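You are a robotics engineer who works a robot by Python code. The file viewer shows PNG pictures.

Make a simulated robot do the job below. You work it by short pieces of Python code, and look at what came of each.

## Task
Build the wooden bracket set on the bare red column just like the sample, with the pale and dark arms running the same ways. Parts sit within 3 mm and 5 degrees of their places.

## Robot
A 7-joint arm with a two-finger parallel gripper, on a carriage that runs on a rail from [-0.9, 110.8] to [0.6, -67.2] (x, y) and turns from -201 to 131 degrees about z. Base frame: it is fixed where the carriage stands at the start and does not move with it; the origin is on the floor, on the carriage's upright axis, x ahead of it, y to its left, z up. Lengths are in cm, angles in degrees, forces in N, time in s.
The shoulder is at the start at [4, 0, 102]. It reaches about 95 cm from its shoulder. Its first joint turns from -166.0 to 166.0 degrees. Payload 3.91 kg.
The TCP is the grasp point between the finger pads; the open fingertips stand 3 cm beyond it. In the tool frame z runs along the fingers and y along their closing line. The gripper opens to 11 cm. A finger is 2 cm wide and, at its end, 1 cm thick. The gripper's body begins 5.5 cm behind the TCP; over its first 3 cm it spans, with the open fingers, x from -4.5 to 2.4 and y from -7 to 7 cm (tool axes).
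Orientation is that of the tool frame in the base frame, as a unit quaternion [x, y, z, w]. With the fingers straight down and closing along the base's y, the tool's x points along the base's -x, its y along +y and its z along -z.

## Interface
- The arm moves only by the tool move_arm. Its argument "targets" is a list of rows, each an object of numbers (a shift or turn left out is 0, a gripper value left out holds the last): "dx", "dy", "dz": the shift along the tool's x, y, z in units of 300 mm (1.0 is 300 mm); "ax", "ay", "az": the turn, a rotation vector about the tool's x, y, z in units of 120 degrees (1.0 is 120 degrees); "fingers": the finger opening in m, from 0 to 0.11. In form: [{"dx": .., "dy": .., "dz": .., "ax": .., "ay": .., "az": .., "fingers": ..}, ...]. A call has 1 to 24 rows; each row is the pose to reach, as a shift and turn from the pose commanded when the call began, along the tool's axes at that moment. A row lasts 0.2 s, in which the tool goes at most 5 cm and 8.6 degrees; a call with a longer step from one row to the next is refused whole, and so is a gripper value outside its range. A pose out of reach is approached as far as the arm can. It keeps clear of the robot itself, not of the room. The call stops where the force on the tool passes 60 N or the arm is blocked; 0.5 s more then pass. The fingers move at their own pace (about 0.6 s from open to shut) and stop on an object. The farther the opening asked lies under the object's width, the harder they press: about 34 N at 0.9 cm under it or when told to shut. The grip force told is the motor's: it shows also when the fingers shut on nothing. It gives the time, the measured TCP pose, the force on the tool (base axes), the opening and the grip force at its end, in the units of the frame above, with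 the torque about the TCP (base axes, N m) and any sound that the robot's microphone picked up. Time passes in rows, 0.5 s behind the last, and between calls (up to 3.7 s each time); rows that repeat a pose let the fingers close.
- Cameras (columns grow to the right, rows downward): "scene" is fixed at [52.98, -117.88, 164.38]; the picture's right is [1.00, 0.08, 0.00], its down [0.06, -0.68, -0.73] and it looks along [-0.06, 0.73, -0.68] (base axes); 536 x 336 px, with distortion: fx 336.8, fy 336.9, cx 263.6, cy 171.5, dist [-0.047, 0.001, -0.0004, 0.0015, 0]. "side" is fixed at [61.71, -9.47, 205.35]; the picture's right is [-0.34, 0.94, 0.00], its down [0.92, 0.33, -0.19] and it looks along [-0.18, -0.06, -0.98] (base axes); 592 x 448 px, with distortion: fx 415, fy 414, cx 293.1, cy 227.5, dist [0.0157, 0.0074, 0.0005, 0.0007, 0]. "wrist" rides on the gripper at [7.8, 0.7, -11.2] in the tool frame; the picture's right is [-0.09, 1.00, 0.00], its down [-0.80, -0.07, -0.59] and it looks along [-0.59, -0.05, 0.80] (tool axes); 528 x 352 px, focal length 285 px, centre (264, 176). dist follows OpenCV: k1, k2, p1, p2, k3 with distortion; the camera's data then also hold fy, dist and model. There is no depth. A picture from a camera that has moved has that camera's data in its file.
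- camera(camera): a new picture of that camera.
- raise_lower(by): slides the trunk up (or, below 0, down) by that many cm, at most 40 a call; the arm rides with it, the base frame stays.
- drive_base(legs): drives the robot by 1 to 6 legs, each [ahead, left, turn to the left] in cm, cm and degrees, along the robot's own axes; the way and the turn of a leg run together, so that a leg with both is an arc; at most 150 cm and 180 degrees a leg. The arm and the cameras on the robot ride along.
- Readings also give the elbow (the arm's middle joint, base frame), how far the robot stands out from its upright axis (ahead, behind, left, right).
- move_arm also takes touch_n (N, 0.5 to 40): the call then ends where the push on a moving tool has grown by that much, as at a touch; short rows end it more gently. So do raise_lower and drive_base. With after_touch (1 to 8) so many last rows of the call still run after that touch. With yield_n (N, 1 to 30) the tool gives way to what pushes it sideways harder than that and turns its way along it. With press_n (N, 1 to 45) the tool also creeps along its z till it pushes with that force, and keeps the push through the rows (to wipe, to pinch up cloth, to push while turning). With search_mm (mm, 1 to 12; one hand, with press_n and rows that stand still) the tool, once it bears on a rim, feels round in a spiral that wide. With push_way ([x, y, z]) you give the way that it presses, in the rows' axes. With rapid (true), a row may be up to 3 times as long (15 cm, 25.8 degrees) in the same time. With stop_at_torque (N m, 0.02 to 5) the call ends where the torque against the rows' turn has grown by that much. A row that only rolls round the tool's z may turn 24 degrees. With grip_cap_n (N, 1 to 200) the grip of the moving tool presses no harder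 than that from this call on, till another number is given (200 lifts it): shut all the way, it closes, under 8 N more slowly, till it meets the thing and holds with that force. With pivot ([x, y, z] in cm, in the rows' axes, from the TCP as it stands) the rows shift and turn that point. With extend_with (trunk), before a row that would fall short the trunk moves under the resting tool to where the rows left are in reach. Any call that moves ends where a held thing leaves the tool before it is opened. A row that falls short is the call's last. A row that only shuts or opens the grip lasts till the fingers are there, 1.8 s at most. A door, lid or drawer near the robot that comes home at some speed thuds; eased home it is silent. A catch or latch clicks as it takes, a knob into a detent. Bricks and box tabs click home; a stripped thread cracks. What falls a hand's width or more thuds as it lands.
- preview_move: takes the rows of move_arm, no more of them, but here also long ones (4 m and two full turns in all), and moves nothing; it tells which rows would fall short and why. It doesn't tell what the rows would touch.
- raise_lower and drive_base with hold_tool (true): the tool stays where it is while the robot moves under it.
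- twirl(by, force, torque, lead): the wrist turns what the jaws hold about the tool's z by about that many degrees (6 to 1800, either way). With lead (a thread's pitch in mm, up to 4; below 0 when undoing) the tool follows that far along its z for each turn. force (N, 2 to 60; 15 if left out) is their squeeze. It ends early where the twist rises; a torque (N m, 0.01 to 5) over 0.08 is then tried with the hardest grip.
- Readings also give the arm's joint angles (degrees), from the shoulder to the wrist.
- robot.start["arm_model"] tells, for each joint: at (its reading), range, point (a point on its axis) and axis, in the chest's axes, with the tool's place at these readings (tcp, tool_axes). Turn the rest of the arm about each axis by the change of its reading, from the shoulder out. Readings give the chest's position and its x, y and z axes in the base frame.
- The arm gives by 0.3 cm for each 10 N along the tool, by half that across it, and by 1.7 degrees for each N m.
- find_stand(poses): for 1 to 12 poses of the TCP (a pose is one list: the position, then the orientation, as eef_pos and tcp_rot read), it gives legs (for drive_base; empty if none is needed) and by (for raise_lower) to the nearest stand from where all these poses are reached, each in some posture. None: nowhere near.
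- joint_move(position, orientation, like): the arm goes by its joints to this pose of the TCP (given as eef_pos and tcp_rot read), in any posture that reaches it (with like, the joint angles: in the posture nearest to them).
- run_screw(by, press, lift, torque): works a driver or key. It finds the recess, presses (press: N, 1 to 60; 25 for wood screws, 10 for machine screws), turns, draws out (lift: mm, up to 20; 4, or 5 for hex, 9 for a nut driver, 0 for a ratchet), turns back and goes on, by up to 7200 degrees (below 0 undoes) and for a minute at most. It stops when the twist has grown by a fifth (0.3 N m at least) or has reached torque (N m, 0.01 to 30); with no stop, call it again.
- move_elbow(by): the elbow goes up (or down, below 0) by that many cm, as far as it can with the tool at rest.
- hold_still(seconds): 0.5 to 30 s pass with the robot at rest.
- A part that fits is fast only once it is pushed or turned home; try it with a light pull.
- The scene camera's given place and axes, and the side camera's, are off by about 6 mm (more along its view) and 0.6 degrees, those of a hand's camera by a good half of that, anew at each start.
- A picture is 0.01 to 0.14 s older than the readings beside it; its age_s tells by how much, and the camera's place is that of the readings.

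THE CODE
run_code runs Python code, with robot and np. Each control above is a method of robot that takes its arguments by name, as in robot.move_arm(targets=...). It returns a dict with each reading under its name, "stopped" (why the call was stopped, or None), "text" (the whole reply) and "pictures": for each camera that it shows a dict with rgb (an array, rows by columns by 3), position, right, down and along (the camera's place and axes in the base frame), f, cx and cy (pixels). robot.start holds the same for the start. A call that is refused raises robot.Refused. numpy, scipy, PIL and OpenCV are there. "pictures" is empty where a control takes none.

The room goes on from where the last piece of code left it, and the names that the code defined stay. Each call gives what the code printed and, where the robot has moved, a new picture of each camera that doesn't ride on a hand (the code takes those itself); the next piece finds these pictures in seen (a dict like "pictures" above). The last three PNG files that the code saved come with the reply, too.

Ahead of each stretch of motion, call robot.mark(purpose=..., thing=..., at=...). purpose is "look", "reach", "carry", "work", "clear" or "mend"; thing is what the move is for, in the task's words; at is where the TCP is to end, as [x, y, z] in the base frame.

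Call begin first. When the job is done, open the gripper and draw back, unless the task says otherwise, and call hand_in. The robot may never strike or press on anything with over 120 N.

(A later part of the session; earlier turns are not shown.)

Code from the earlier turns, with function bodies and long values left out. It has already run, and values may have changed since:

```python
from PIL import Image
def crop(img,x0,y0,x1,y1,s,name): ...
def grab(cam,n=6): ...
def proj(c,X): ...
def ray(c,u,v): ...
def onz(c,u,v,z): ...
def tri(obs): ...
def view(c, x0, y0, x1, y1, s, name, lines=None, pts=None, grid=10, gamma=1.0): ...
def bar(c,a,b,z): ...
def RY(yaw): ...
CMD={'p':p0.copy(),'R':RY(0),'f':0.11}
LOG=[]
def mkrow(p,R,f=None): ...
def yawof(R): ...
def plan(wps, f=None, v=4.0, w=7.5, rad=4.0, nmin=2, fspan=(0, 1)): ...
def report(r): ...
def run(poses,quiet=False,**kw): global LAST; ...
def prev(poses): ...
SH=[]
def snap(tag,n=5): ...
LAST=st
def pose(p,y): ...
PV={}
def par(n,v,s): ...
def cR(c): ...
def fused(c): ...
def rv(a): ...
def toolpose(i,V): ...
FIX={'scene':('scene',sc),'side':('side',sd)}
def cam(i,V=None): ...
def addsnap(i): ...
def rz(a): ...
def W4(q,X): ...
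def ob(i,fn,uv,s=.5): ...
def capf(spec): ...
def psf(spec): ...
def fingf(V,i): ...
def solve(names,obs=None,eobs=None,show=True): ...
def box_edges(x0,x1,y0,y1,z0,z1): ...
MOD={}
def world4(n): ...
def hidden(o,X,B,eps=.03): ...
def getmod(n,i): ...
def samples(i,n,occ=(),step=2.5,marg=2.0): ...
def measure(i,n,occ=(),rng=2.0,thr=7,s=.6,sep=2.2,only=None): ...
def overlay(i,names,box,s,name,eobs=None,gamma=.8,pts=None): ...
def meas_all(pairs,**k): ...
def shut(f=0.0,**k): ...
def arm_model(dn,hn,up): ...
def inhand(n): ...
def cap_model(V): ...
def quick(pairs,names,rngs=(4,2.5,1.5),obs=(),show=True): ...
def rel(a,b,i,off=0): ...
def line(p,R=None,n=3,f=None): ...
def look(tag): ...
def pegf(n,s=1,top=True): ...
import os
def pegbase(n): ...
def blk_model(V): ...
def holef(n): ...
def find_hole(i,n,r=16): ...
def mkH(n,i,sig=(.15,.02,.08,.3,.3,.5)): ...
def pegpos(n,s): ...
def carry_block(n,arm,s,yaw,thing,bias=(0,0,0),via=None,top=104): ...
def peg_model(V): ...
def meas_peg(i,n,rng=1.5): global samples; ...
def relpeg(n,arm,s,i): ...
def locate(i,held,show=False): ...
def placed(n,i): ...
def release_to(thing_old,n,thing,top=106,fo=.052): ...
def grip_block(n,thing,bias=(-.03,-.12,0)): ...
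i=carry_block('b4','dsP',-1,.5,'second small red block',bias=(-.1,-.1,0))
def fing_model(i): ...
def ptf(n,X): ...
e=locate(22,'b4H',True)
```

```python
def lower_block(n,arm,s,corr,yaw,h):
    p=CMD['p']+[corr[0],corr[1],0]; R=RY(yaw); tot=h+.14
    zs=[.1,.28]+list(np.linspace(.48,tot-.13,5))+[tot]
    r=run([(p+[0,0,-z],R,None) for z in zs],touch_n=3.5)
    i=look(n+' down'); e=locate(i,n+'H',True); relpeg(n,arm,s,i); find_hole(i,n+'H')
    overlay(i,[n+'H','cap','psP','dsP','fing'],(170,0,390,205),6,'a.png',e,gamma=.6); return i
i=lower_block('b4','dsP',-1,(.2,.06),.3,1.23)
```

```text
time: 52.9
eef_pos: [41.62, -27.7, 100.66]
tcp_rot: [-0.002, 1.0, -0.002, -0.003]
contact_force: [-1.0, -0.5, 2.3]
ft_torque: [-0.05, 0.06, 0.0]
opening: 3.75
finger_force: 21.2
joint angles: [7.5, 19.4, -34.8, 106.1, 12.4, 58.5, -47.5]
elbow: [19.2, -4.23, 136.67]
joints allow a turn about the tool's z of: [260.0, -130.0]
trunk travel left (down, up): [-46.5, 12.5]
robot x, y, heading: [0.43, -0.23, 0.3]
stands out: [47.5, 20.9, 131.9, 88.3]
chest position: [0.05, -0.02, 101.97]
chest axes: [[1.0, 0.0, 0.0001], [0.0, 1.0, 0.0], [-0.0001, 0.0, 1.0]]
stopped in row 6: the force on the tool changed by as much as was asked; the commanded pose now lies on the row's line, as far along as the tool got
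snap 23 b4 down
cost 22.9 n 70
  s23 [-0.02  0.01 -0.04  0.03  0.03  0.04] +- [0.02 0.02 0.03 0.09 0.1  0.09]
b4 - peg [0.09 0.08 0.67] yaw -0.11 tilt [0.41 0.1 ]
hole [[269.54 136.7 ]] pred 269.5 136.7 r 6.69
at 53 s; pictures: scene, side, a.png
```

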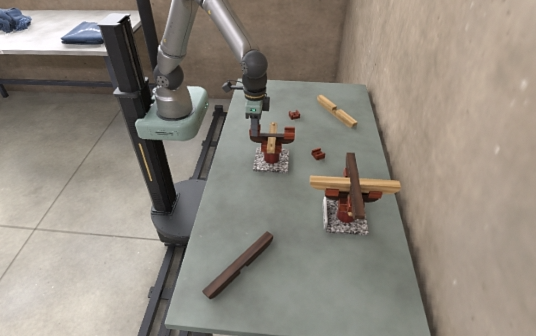

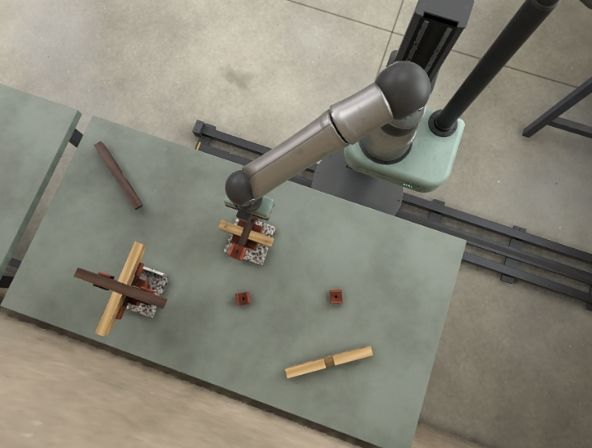

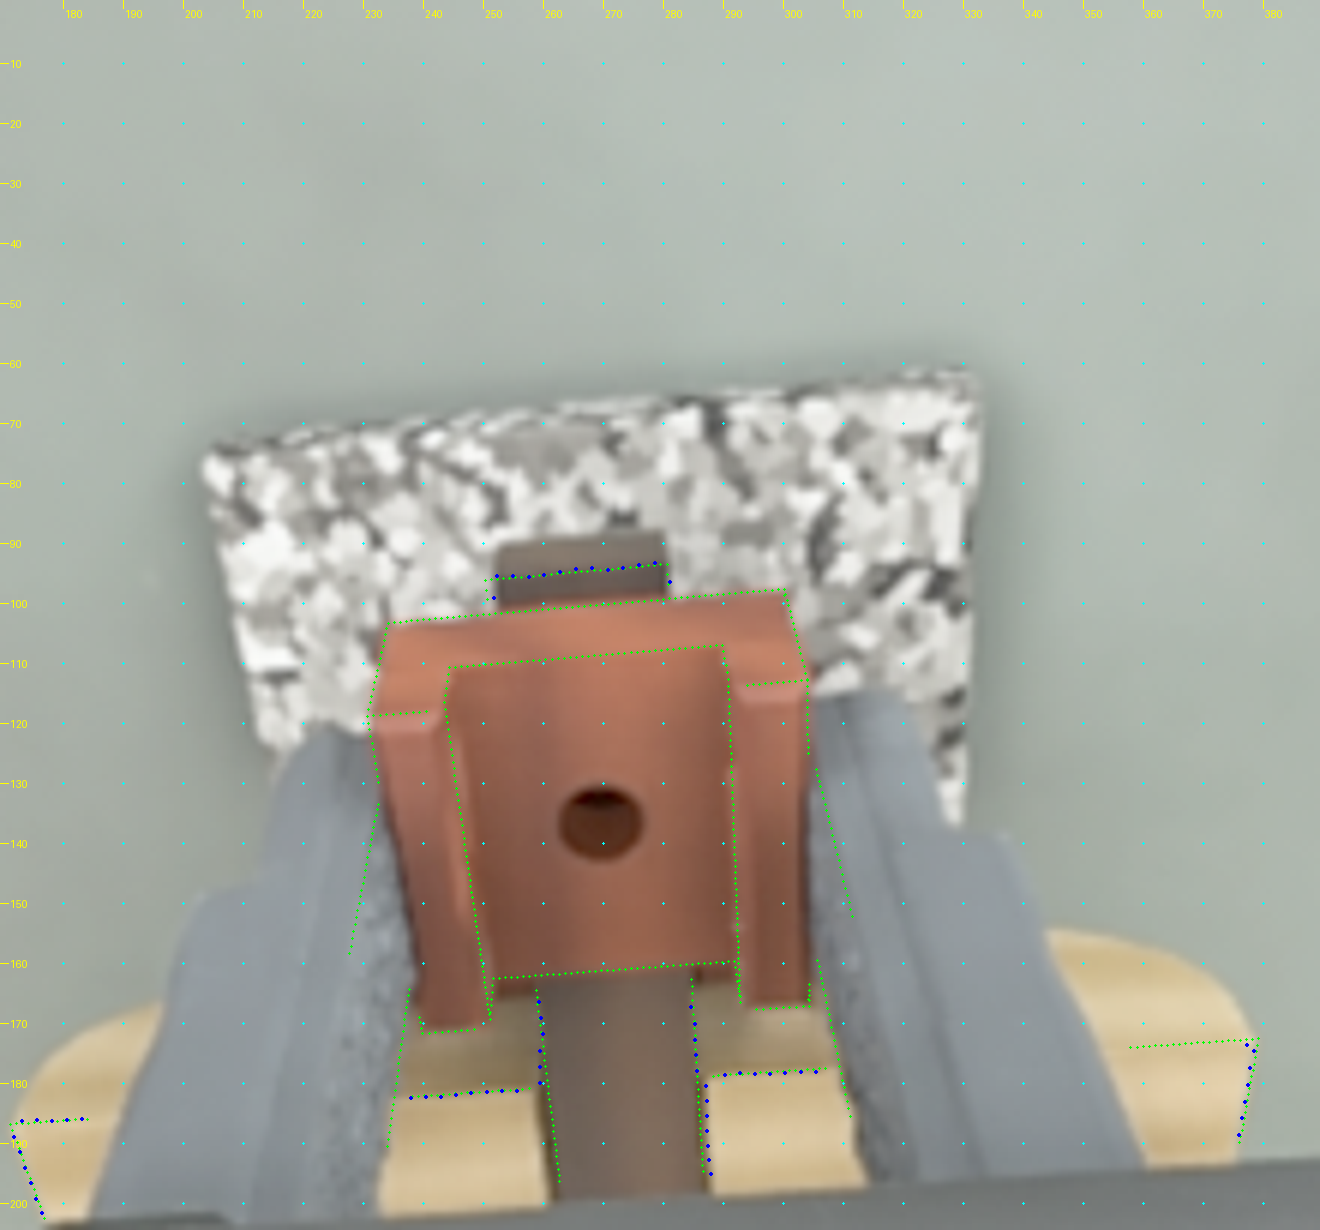

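```python
import re
def run(poses,quiet=False,**kw):
    global LAST
    for i in range(0,len(poses),24):
        ch=poses[i:i+24]
        r=robot.move_arm(targets=[mkrow(*q) for q in ch],**kw); LAST=r
        if r['stopped']:
            m=re.search(r'row (\d+)',r['text'].split('\n')[-1]+str(r['stopped'])); k=min(int(m.group(1)),len(ch))-1 if m else len(ch)-1
            a=CMD['p'] if k==0 else np.array(ch[k-1][0],float); b=np.array(ch[k][0],float); d=b-a
            t=((np.array(r['eef_pos'])-a)@d)/(d@d) if d@d>1e-9 else 0
            CMD['p']=a+t*d; CMD['R']=ch[k][1]; LOG.append((None,r)); report(r); return r
        CMD['p']=np.array(ch[-1][0],float);CMD['R']=ch[-1][1]
        if 'press_n' in kw: CMD['p'][2]=r['eef_pos'][2]
        for q in ch:
            if q[2] is not None: CMD['f']=q[2]
        LOG.append((dict(CMD),r))
        extra=[l for l in r['text'].split('\n') if re.search('sound|heard|thud|click|short',l)]
        if extra: print(extra)
    if not quiet: report(r)
    return r
CMD['p']=np.array([*(SH[22]['cp'][:2]+[.2,.06]),100.62]); CMD['R']=RY(.3); print(CMD['p'])
p=CMD['p']+[-.1,-.07,0]
r=run([(p+[0,0,-z],CMD['R'],None) for z in (0,.08,.22,.38,.54,.68,.8)],touch_n=4)
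i=look('b4 down'); e=locate(i,'b4H',True); relpeg('b4','dsP',-1,i); find_hole(i,'b4H')
overlay(i,['b4H','cap','psP','dsP','fing'],(170,80,390,205),7,'a.png',e,gamma=.6)
```

```text
[ 41.58 -27.87 100.62]
t 54.4 stop stopped in row 5: the force on the tool changed by as much as was asked; the commanded pose now lies on the row's line, as far along as the tool got pos [41.61, -27.77, 100.53] err [0.13 0.17 0.  ] roterr [-0.23  0.23 -0.07] F [-0.5, -0.4, -0.2] T [0.02, -0.02, 0.01] open 3.75 20.5 
  q [7.6, 19.3, -34.8, 106.4, 12.5, 58.2, -47.7] {}
snap 24 b4 down
cost 22.1 n 71
  s24 [-0.14  0.02 -0.01  0.02 -0.    0.02] +- [0.02 0.02 0.03 0.09 0.1  0.09]
b4 - peg [-0.04  0.07  0.58] yaw -0.05 tilt [0.25 0.07]
hole [[269.5  136.69]] pred 269.5 136.7 r 6.75
at 54 s; pictures: scene, side, a.png
```

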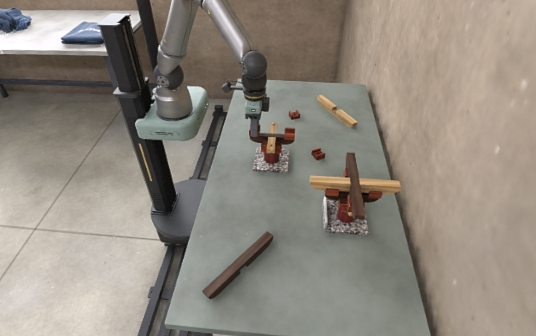

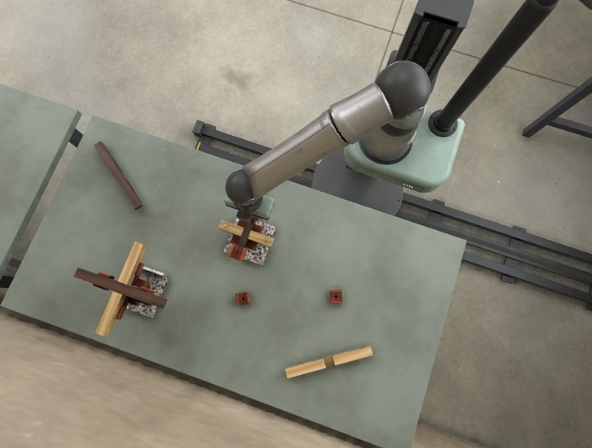

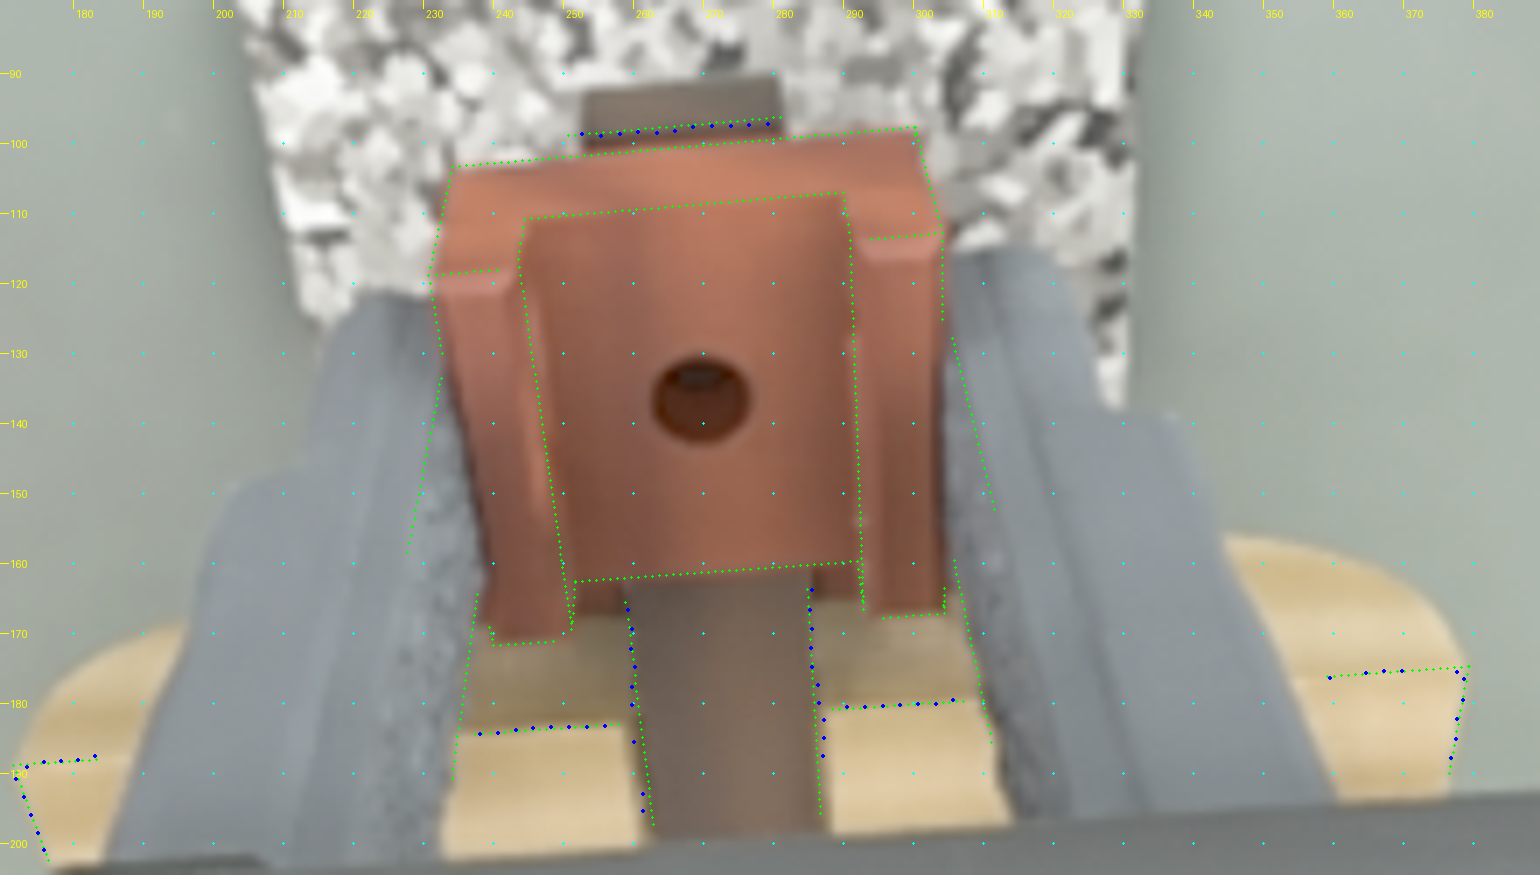

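```python
def circ(n,i,c,r):
    a=np.linspace(0,2*np.pi,40); return ptf(n,np.array(c)+np.stack([r*np.cos(a),r*np.sin(a),0*a],1))(PV,i)
ims=[]
for k,n,s in ((19,'b1H',1),(23,'b4H',-1),(24,'b4H',-1)):
    col=[]
    for ln in (None,[circ('dsP',k,[s*5.83,0,.8],.3),circ(n,k,[0,0,1.17],.43),circ(n,k,[0,0,0],.43)]):
        view(cam(k),258,124,282,148,20,'t.png',gamma=.45,grid=0,lines=ln); col.append(np.array(Image.open('t.png')))
    ims.append(np.vstack(col))
Image.fromarray(np.hstack(ims)).save('a.png'); os.remove('t.png')
def fixsnap(k,tag):
    c=grab(k,4); FIX[tag]=(k,c); return tag
fixsnap('scene','sc1')
overlay('sc1',['dsP','psP','b1P','b4H','cap'],(240,110,305,165),20,'b.png')
```

```text
Traceback (most recent call last):
  File "code12", line 90, in overlay
    for u in samples(i,n,names,step=1,marg=.01)[3]:
             ~~~~~~~^^^^^^^^^^^^^^^^^^^^^^^^^^^
  File "code12", line 64, in samples
    m2,p2=getmod(o,i); pp,RR=p2(PV,i); ok&=~hidden((c['position']-pp)@RR,(X-pp)@RR,m2(PV)[1],.015 if o==n else -.1)
                             ~~^^^^^^
  File "code14", line 27, in f
    tp,tR=toolpose(i,V); U=tR@RDm.T; return tp+U@V[n][:3],U@rv(V[n][3:])
          ~~~~~~~~^^^^^
  File "code10", line 16, in toolpose
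    p,R=fused(SH[i]); d=V['s%d'%i]
              ~~^^^
TypeError: list indices must be integers or slices, not str
at 54 s; pictures: a.png, b.png
```

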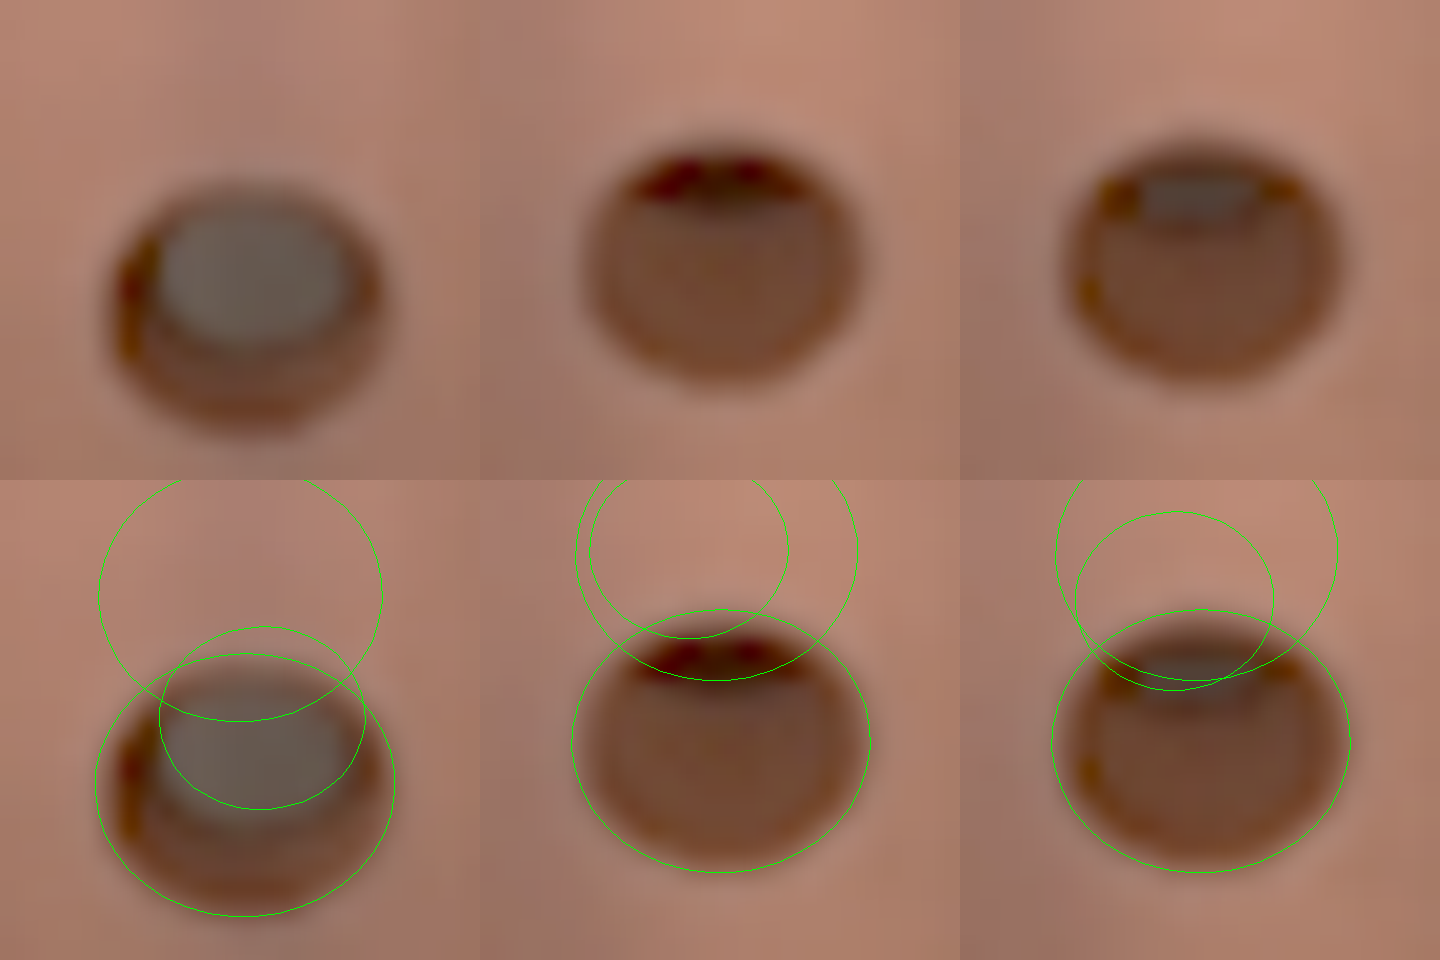

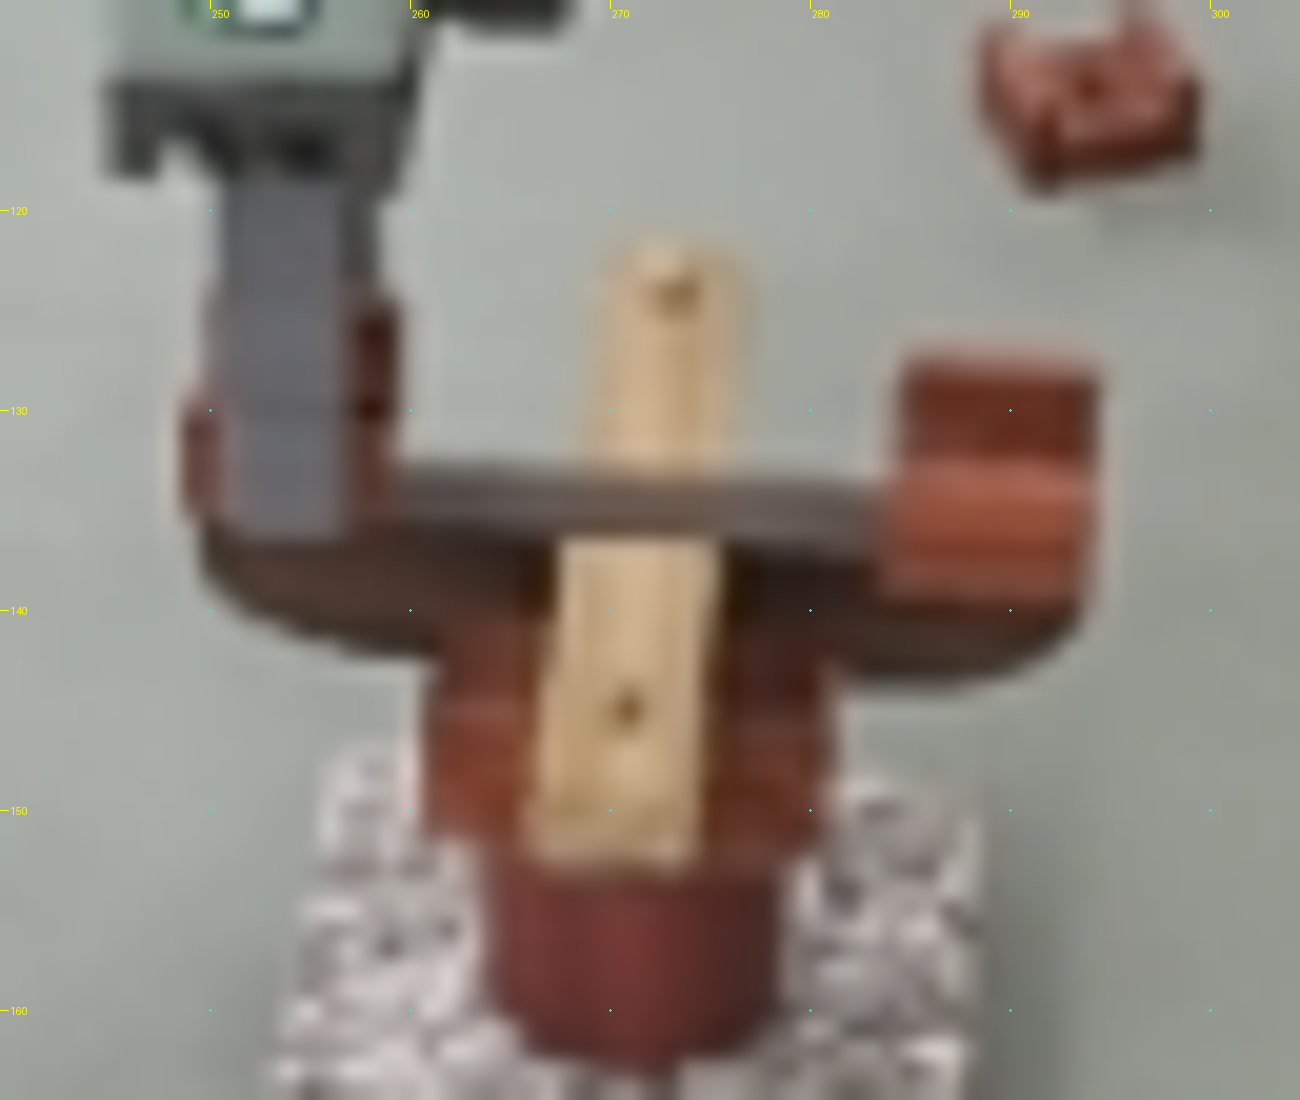

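```python
p=CMD['p']+[0.01,-.04,0]
r=run([(p+[0,0,-z],CMD['R'],None) for z in (.15,.32,.48,.6,.7)],touch_n=5)
i=look('b4 down'); e=locate(i,'b4H',True); relpeg('b4','dsP',-1,i); find_hole(i,'b4H')
overlay(i,['b4H','cap','psP','dsP','fing'],(170,80,390,205),7,'a.png',e,gamma=.6)
```

```text
t 55.7 stop None pos [41.49, -27.78, 100.02] err [-0.    0.2   0.19] roterr [-0.11  0.11 -0.07] F [-0.8, 0.2, 2.9] T [0.05, -0.02, -0.02] open 3.75 20.5 
  q [7.9, 19.8, -34.6, 106.6, 12.9, 57.5, -48.1] {}
snap 25 b4 down
cost 12.5 n 59
  s25 [-0.03 -0.03 -0.07 -0.04  0.02  0.04] +- [0.03 0.02 0.03 0.09 0.1  0.09]
b4 - peg [0.01 0.01 0.04] yaw -0.08 tilt [0.16 0.11]
hole [[269.48 136.71]] pred 269.5 136.7 r 6.81
at 56 s; pictures: scene, side, a.png
```

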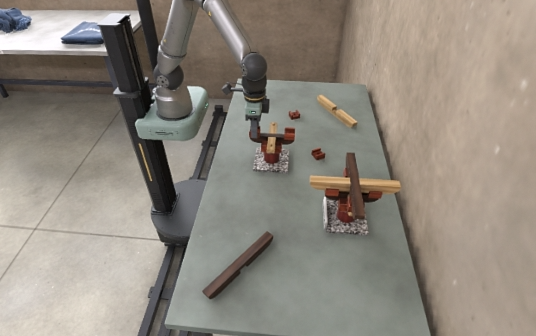

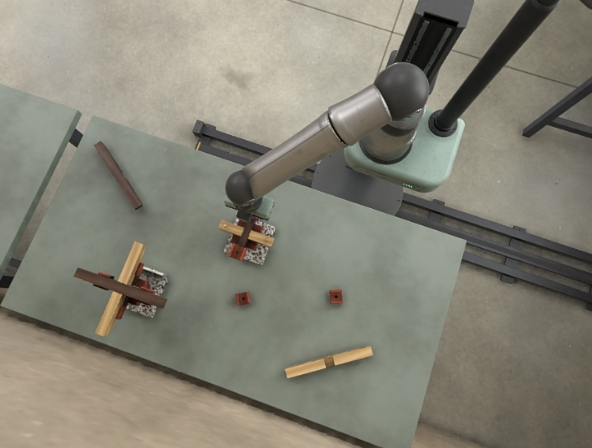

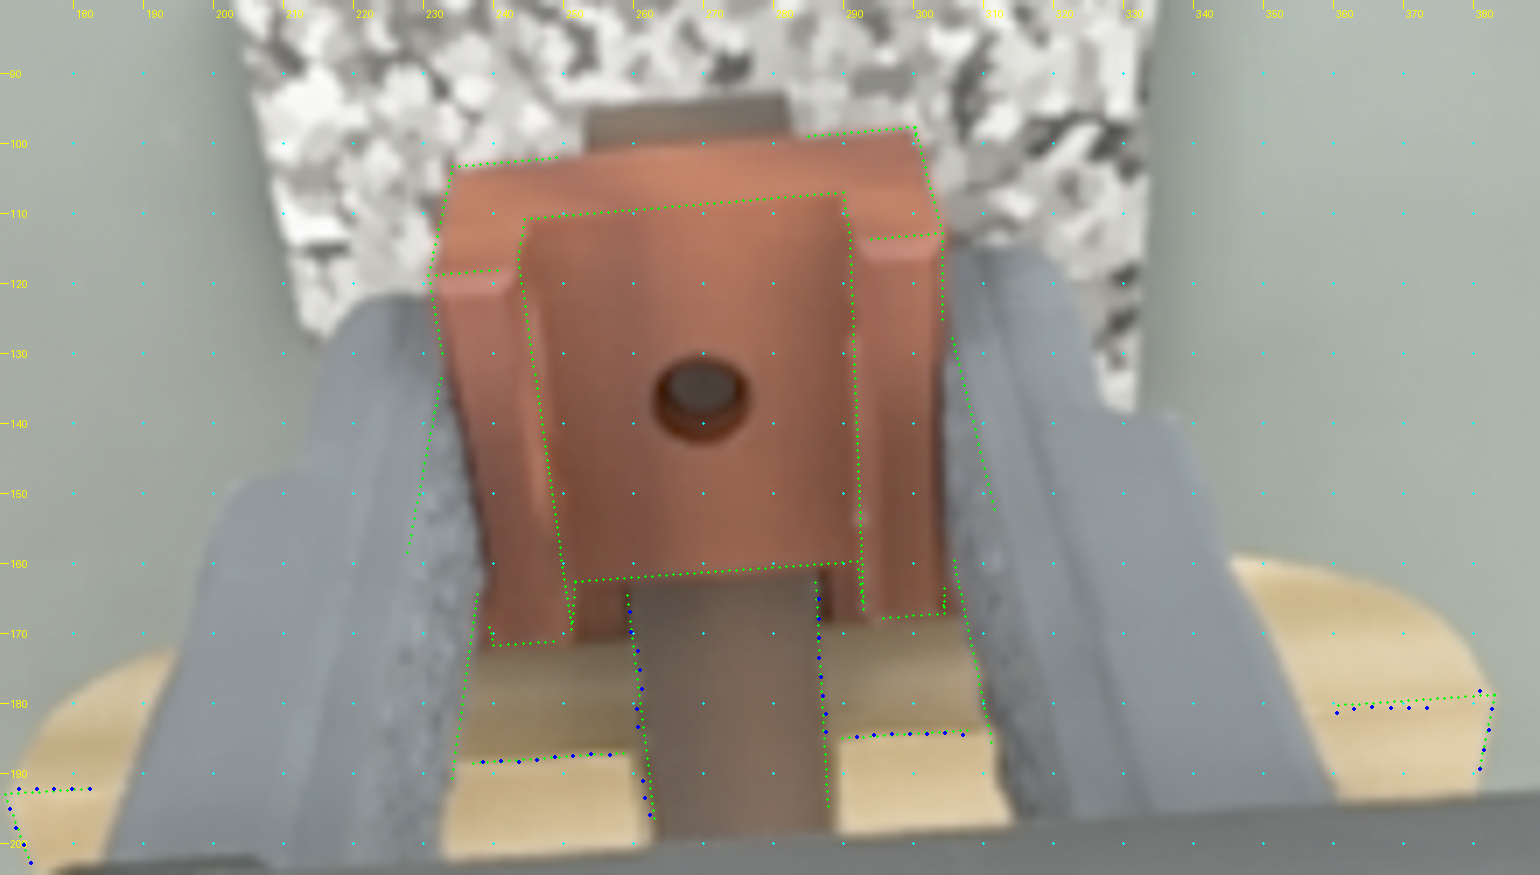

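```python
placed('b4',25)
for n in('b3','b2'):
    q=PV[n].copy(); q[3]-=180; par(n,q,[1,1,.04,4])
i=release_to('second small red block','b3','third small red block')
```

```text
t 56.3 stop None pos [41.59, -27.81, 99.78] err [ 0.1   0.17 -0.05] roterr [-0.11  0.11 -0.07] F [-0.5, 0.0, 0.7] T [0.0, 0.02, -0.02] open 5.18 0.1 
  q [8.0, 19.9, -34.5, 106.7, 13.0, 57.3, -48.1] {}
15
t 59.7 stop None pos [54.33, 1.23, 92.59] err [-0.18  0.19  0.09] roterr [ 0.    0.   -0.12] F [1.1, -0.3, 0.2] T [-0.02, 0.01, 0.02] open 5.45 0.2 
  q [-26.0, 30.9, -31.9, 103.8, 20.4, 51.1, 51.9] {}
snap 26 above b3
hole [[267.53 112.86]] pred 270.5 111.5 r 5.63
cost 18.5 n 116
  b3 [ 54.34   0.89  84.87 -66.68] +- [0.01 0.02 0.03 0.31]
at 60 s; pictures: scene, side, a.png
```

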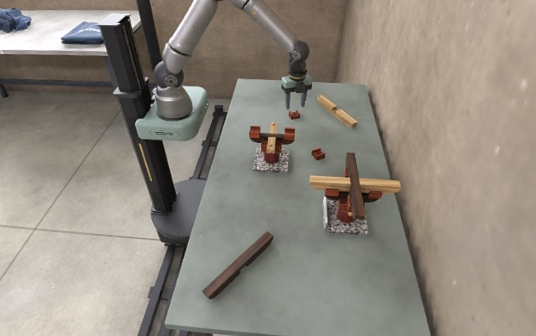

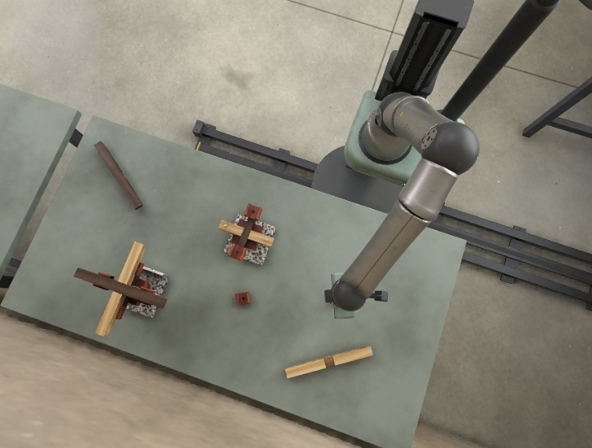

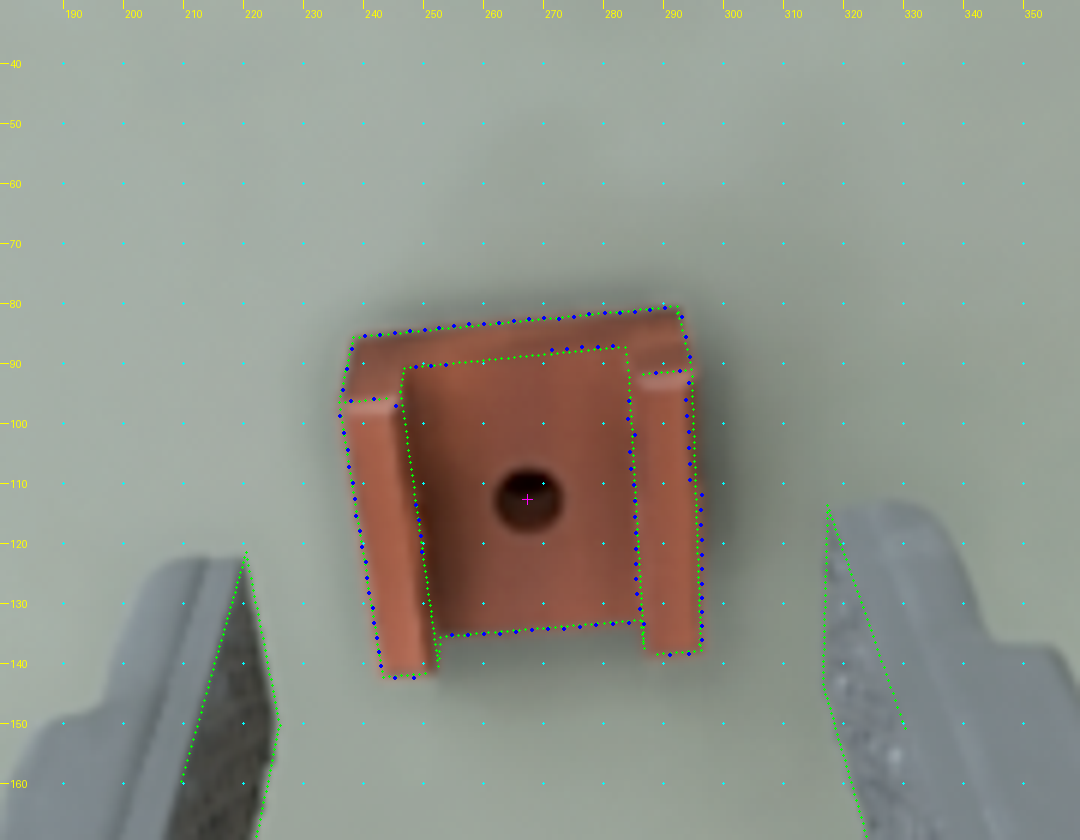

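```python
for k in (5,6,7,8,12,13,14,15,18,19,22,24,25): print(k,toolpose(k,PV)[0]-SH[k]['cp'])
grip_block('b3','third small red block',bias=(.05,-.15,0))
i=carry_block('b3','psP',1,-89.7,'third small red block',bias=(0,-.1,0))
e=locate(i,'b3H',True); quick([(i,'b3H',())],['b3H'],obs=[(i,holef('b3H'),find_hole(i,'b3H'),.4)],rngs=(2,1.5)); d,yw=relpeg('b3','psP',1,i); print(toolpose(i,PV)[0]-SH[i]['cp'])
overlay(i,['b3H','cap','psP','dsP','b1P','b4P','fing'],(150,70,410,210),6,'a.png',e,gamma=.6)
```

```text
5 [-0.    0.08 -0.15]
6 [-0.02  0.25 -0.06]
7 [-0.01  0.12  0.04]
8 [-0.01  0.07  0.2 ]
12 [-0.11  0.06 -0.09]
13 [-0.02  0.2   0.03]
14 [0.05 0.17 0.08]
15 [0.02 0.16 0.24]
18 [0.11 0.11 0.08]
19 [0.11 0.07 0.23]
22 [-0.09  0.02  0.09]
24 [-0.03  0.19  0.01]
25 [0.   0.17 0.17]
t 62.2 stop None pos [54.36, 0.87, 88.34] err [-0.03  0.13 -0.03] roterr [ 0.    0.   -0.06] F [0.3, 0.3, 0.3] T [0.01, -0.02, -0.01] open 3.77 20.0 
  q [-23.8, 34.5, -29.6, 105.6, 22.9, 45.9, 49.0] {}
snap 27 b3 gripped
offset [ 0.04  0.07 -3.48]
hole [[269.64 138.68]] pred 270.0 139.6 r 6.76
cost 13.9 n 120
  b3H [-0.04 -0.01 -3.43 -0.01  0.02  0.21] +- [0.02 0.01 0.03 0.26 0.24 0.22]
15
t 65.6 stop None pos [47.16, -22.09, 100.92] err [-0.06  0.04 -0.01] roterr [-0.16 -0.    0.1 ] F [0.2, 0.4, -0.4] T [0.01, -0.01, -0.02] open 3.77 20.3 
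  q [-8.1, 24.0, -44.4, 102.5, 18.8, 61.0, 46.5] {}
snap 28 b3 hover
cost 37.4 n 71
  s28 [ 0.11  0.13  0.06 -0.04 -0.01  0.04] +- [0.02 0.02 0.04 0.1  0.1  0.09]
hole [[269.63 139.77]] pred 269.8 138.7 r 6.19
cost 27.7 n 119
  b3H [-0.03 -0.01 -3.44  0.05  0.04  0.22] +- [0.02 0.01 0.04 0.26 0.25 0.26]
b3 - peg [-0.03  0.08  1.24] yaw 0.31 tilt [-0.07  0.19]
[-0.03  0.21  0.11]
at 66 s; pictures: scene, side, a.png
```

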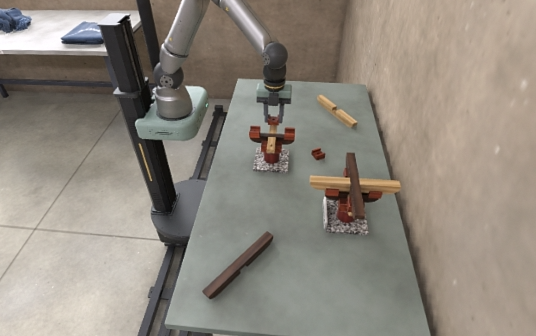

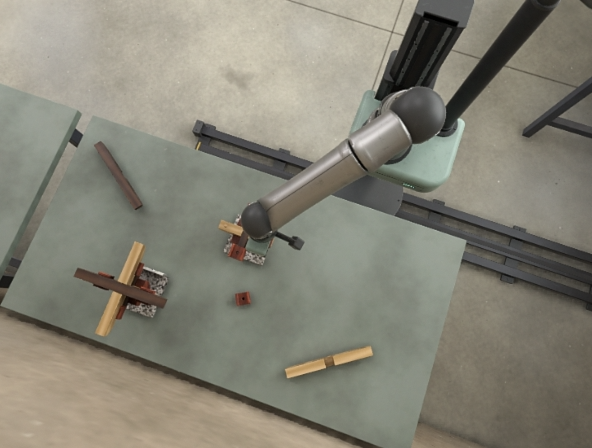

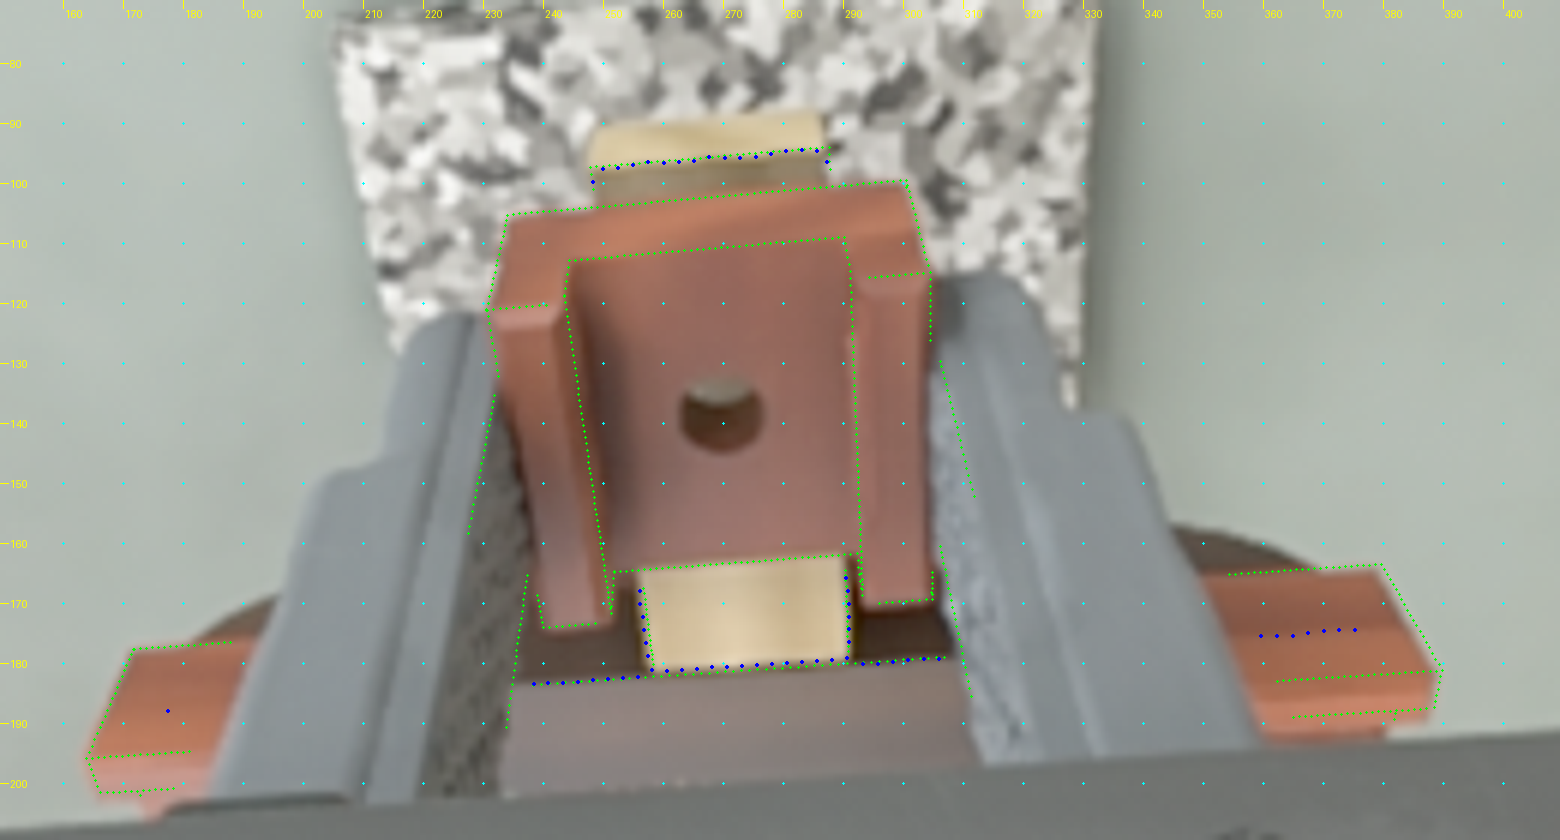

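```python
i=lower_block('b3','psP',1,(0,-.07),-89.85,1.22)
```

```text
t 67.8 stop stopped in row 8: the force on the tool changed by as much as was asked; the commanded pose now lies on the row's line, as far along as the tool got pos [47.12, -22.06, 99.85] err [-0.1   0.14  0.  ] roterr [-0.16 -0.    0.25] F [0.5, -0.3, 1.1] T [0.01, -0.01, 0.01] open 3.77 20.3 
  q [-7.5, 24.8, -43.9, 103.4, 19.5, 59.5, 45.9] {}
snap 29 b3 down
cost 23.9 n 57
  s29 [ 0.06  0.04 -0.08  0.02 -0.01  0.01] +- [0.01 0.04 0.05 0.1  0.1  0.1 ]
b3 - peg [-0.04 -0.09  0.01] yaw 0.23 tilt [-0.04  0.12]
hole [[269.45 140.15]] pred 269.8 138.8 r 5.81
at 68 s; pictures: scene, side, a.png
```

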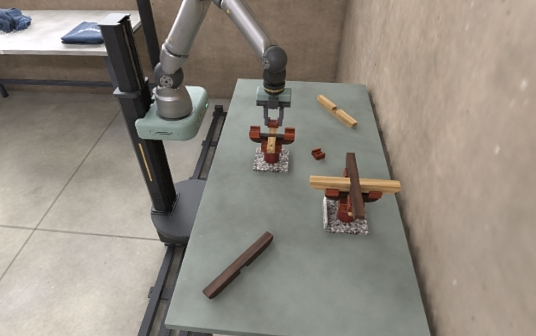

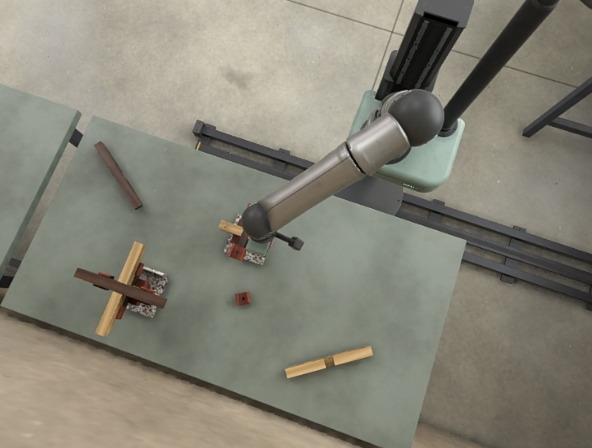

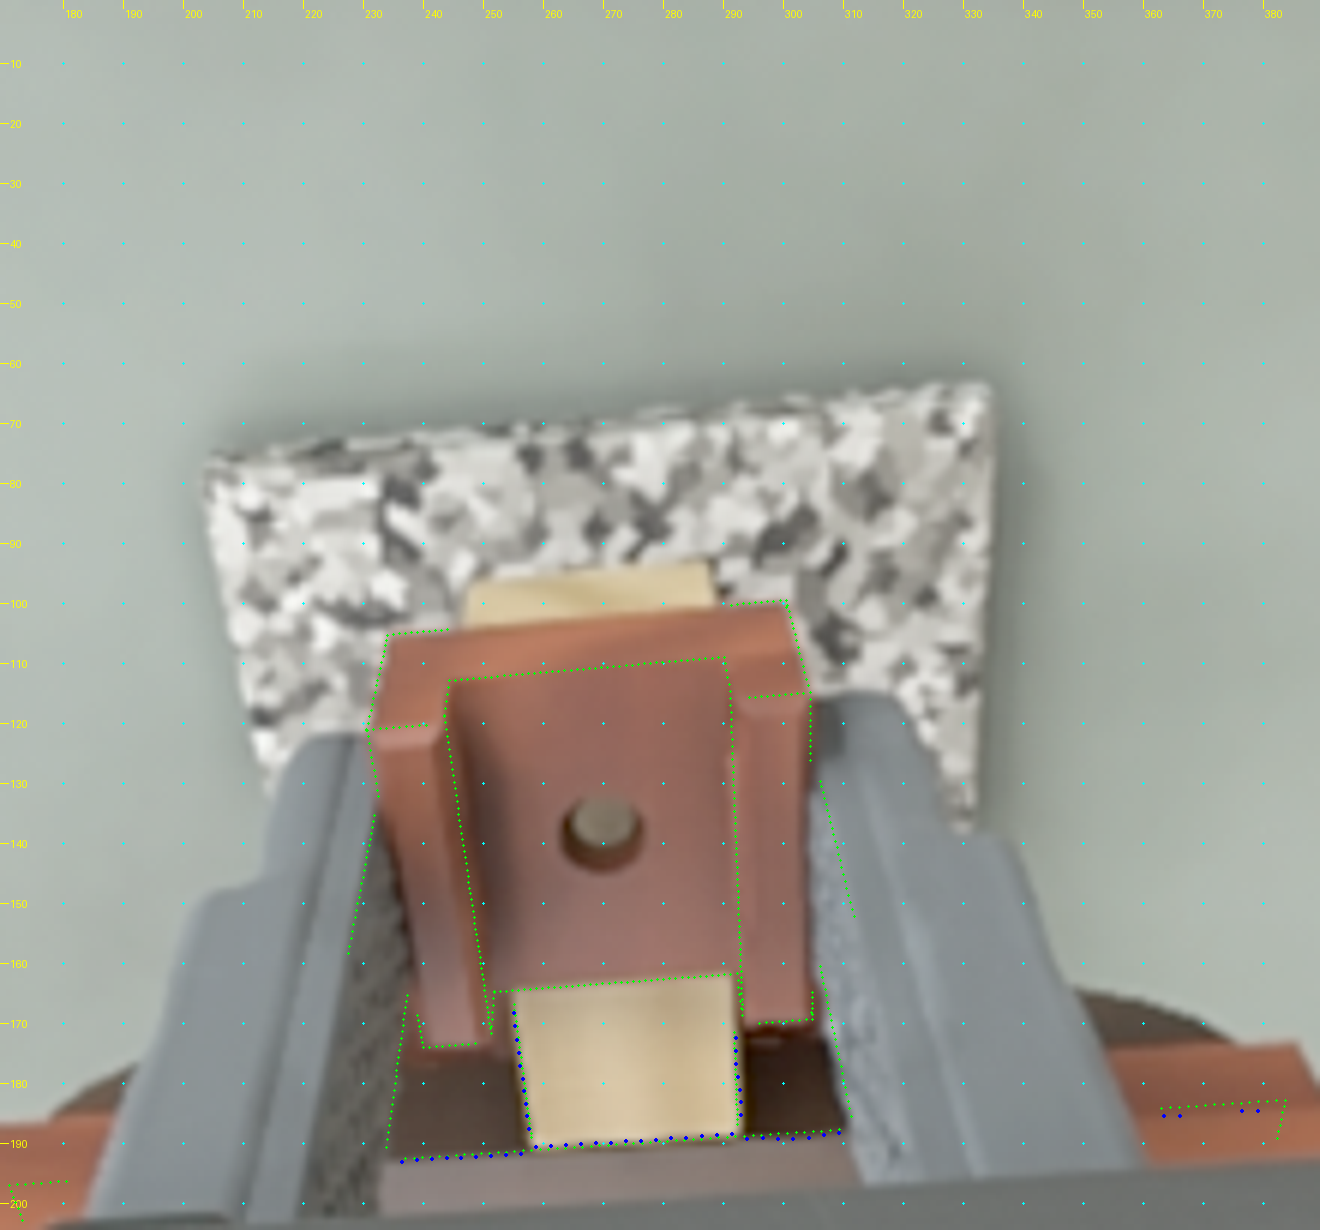

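```python
placed('b3',29)
tp,tR=toolpose(24,PV)
L=[]
for z in (-5.5,-8.5,-11,-14):
    L.append([tp+tR@np.array(q) for q in [(-10,0,z),(12,0,z)]])
for x in (-10,-7,-4.5,0,2.4,8,12):
    L.append([tp+tR@np.array(q) for q in [(x,0,-5.5),(x,0,-14)]])
view(cam('sc1'),205,55,305,150,11,'a.png',lines=L,gamma=.7)
fixsnap('side','sd1'); tp,tR=toolpose(29,PV)
view(cam('sd1'),215,185,315,275,11,'b.png',lines=[[tp+tR@np.array(q) for q in e] for e in box_edges(-4.5,2.4,-7,7,-7,-7)+box_edges(-7,-2,-2.5,2.5,-11,-11)],gamma=.7)
q=PV['b2']; g=W4(q,[0,0,3.5]); print('b1P corners in hand frame at b2',(W4(PV['b1P'],[(1.7,1.9,2),(1.7,-1.9,2)])-g)@rz(q[3]))
p=CMD['p']; prev([([p[0],p[1],106],CMD['R'],None),([g[0],g[1],103],RY(q[3]),None),(g,RY(q[3]),None)])
```

```text
b1P corners in hand frame at b2 [[ 9.1  -2.38  9.99]
 [10.96  0.93  9.99]]
every row is in reach
at 68 s; pictures: scene, side, a.png, b.png
```

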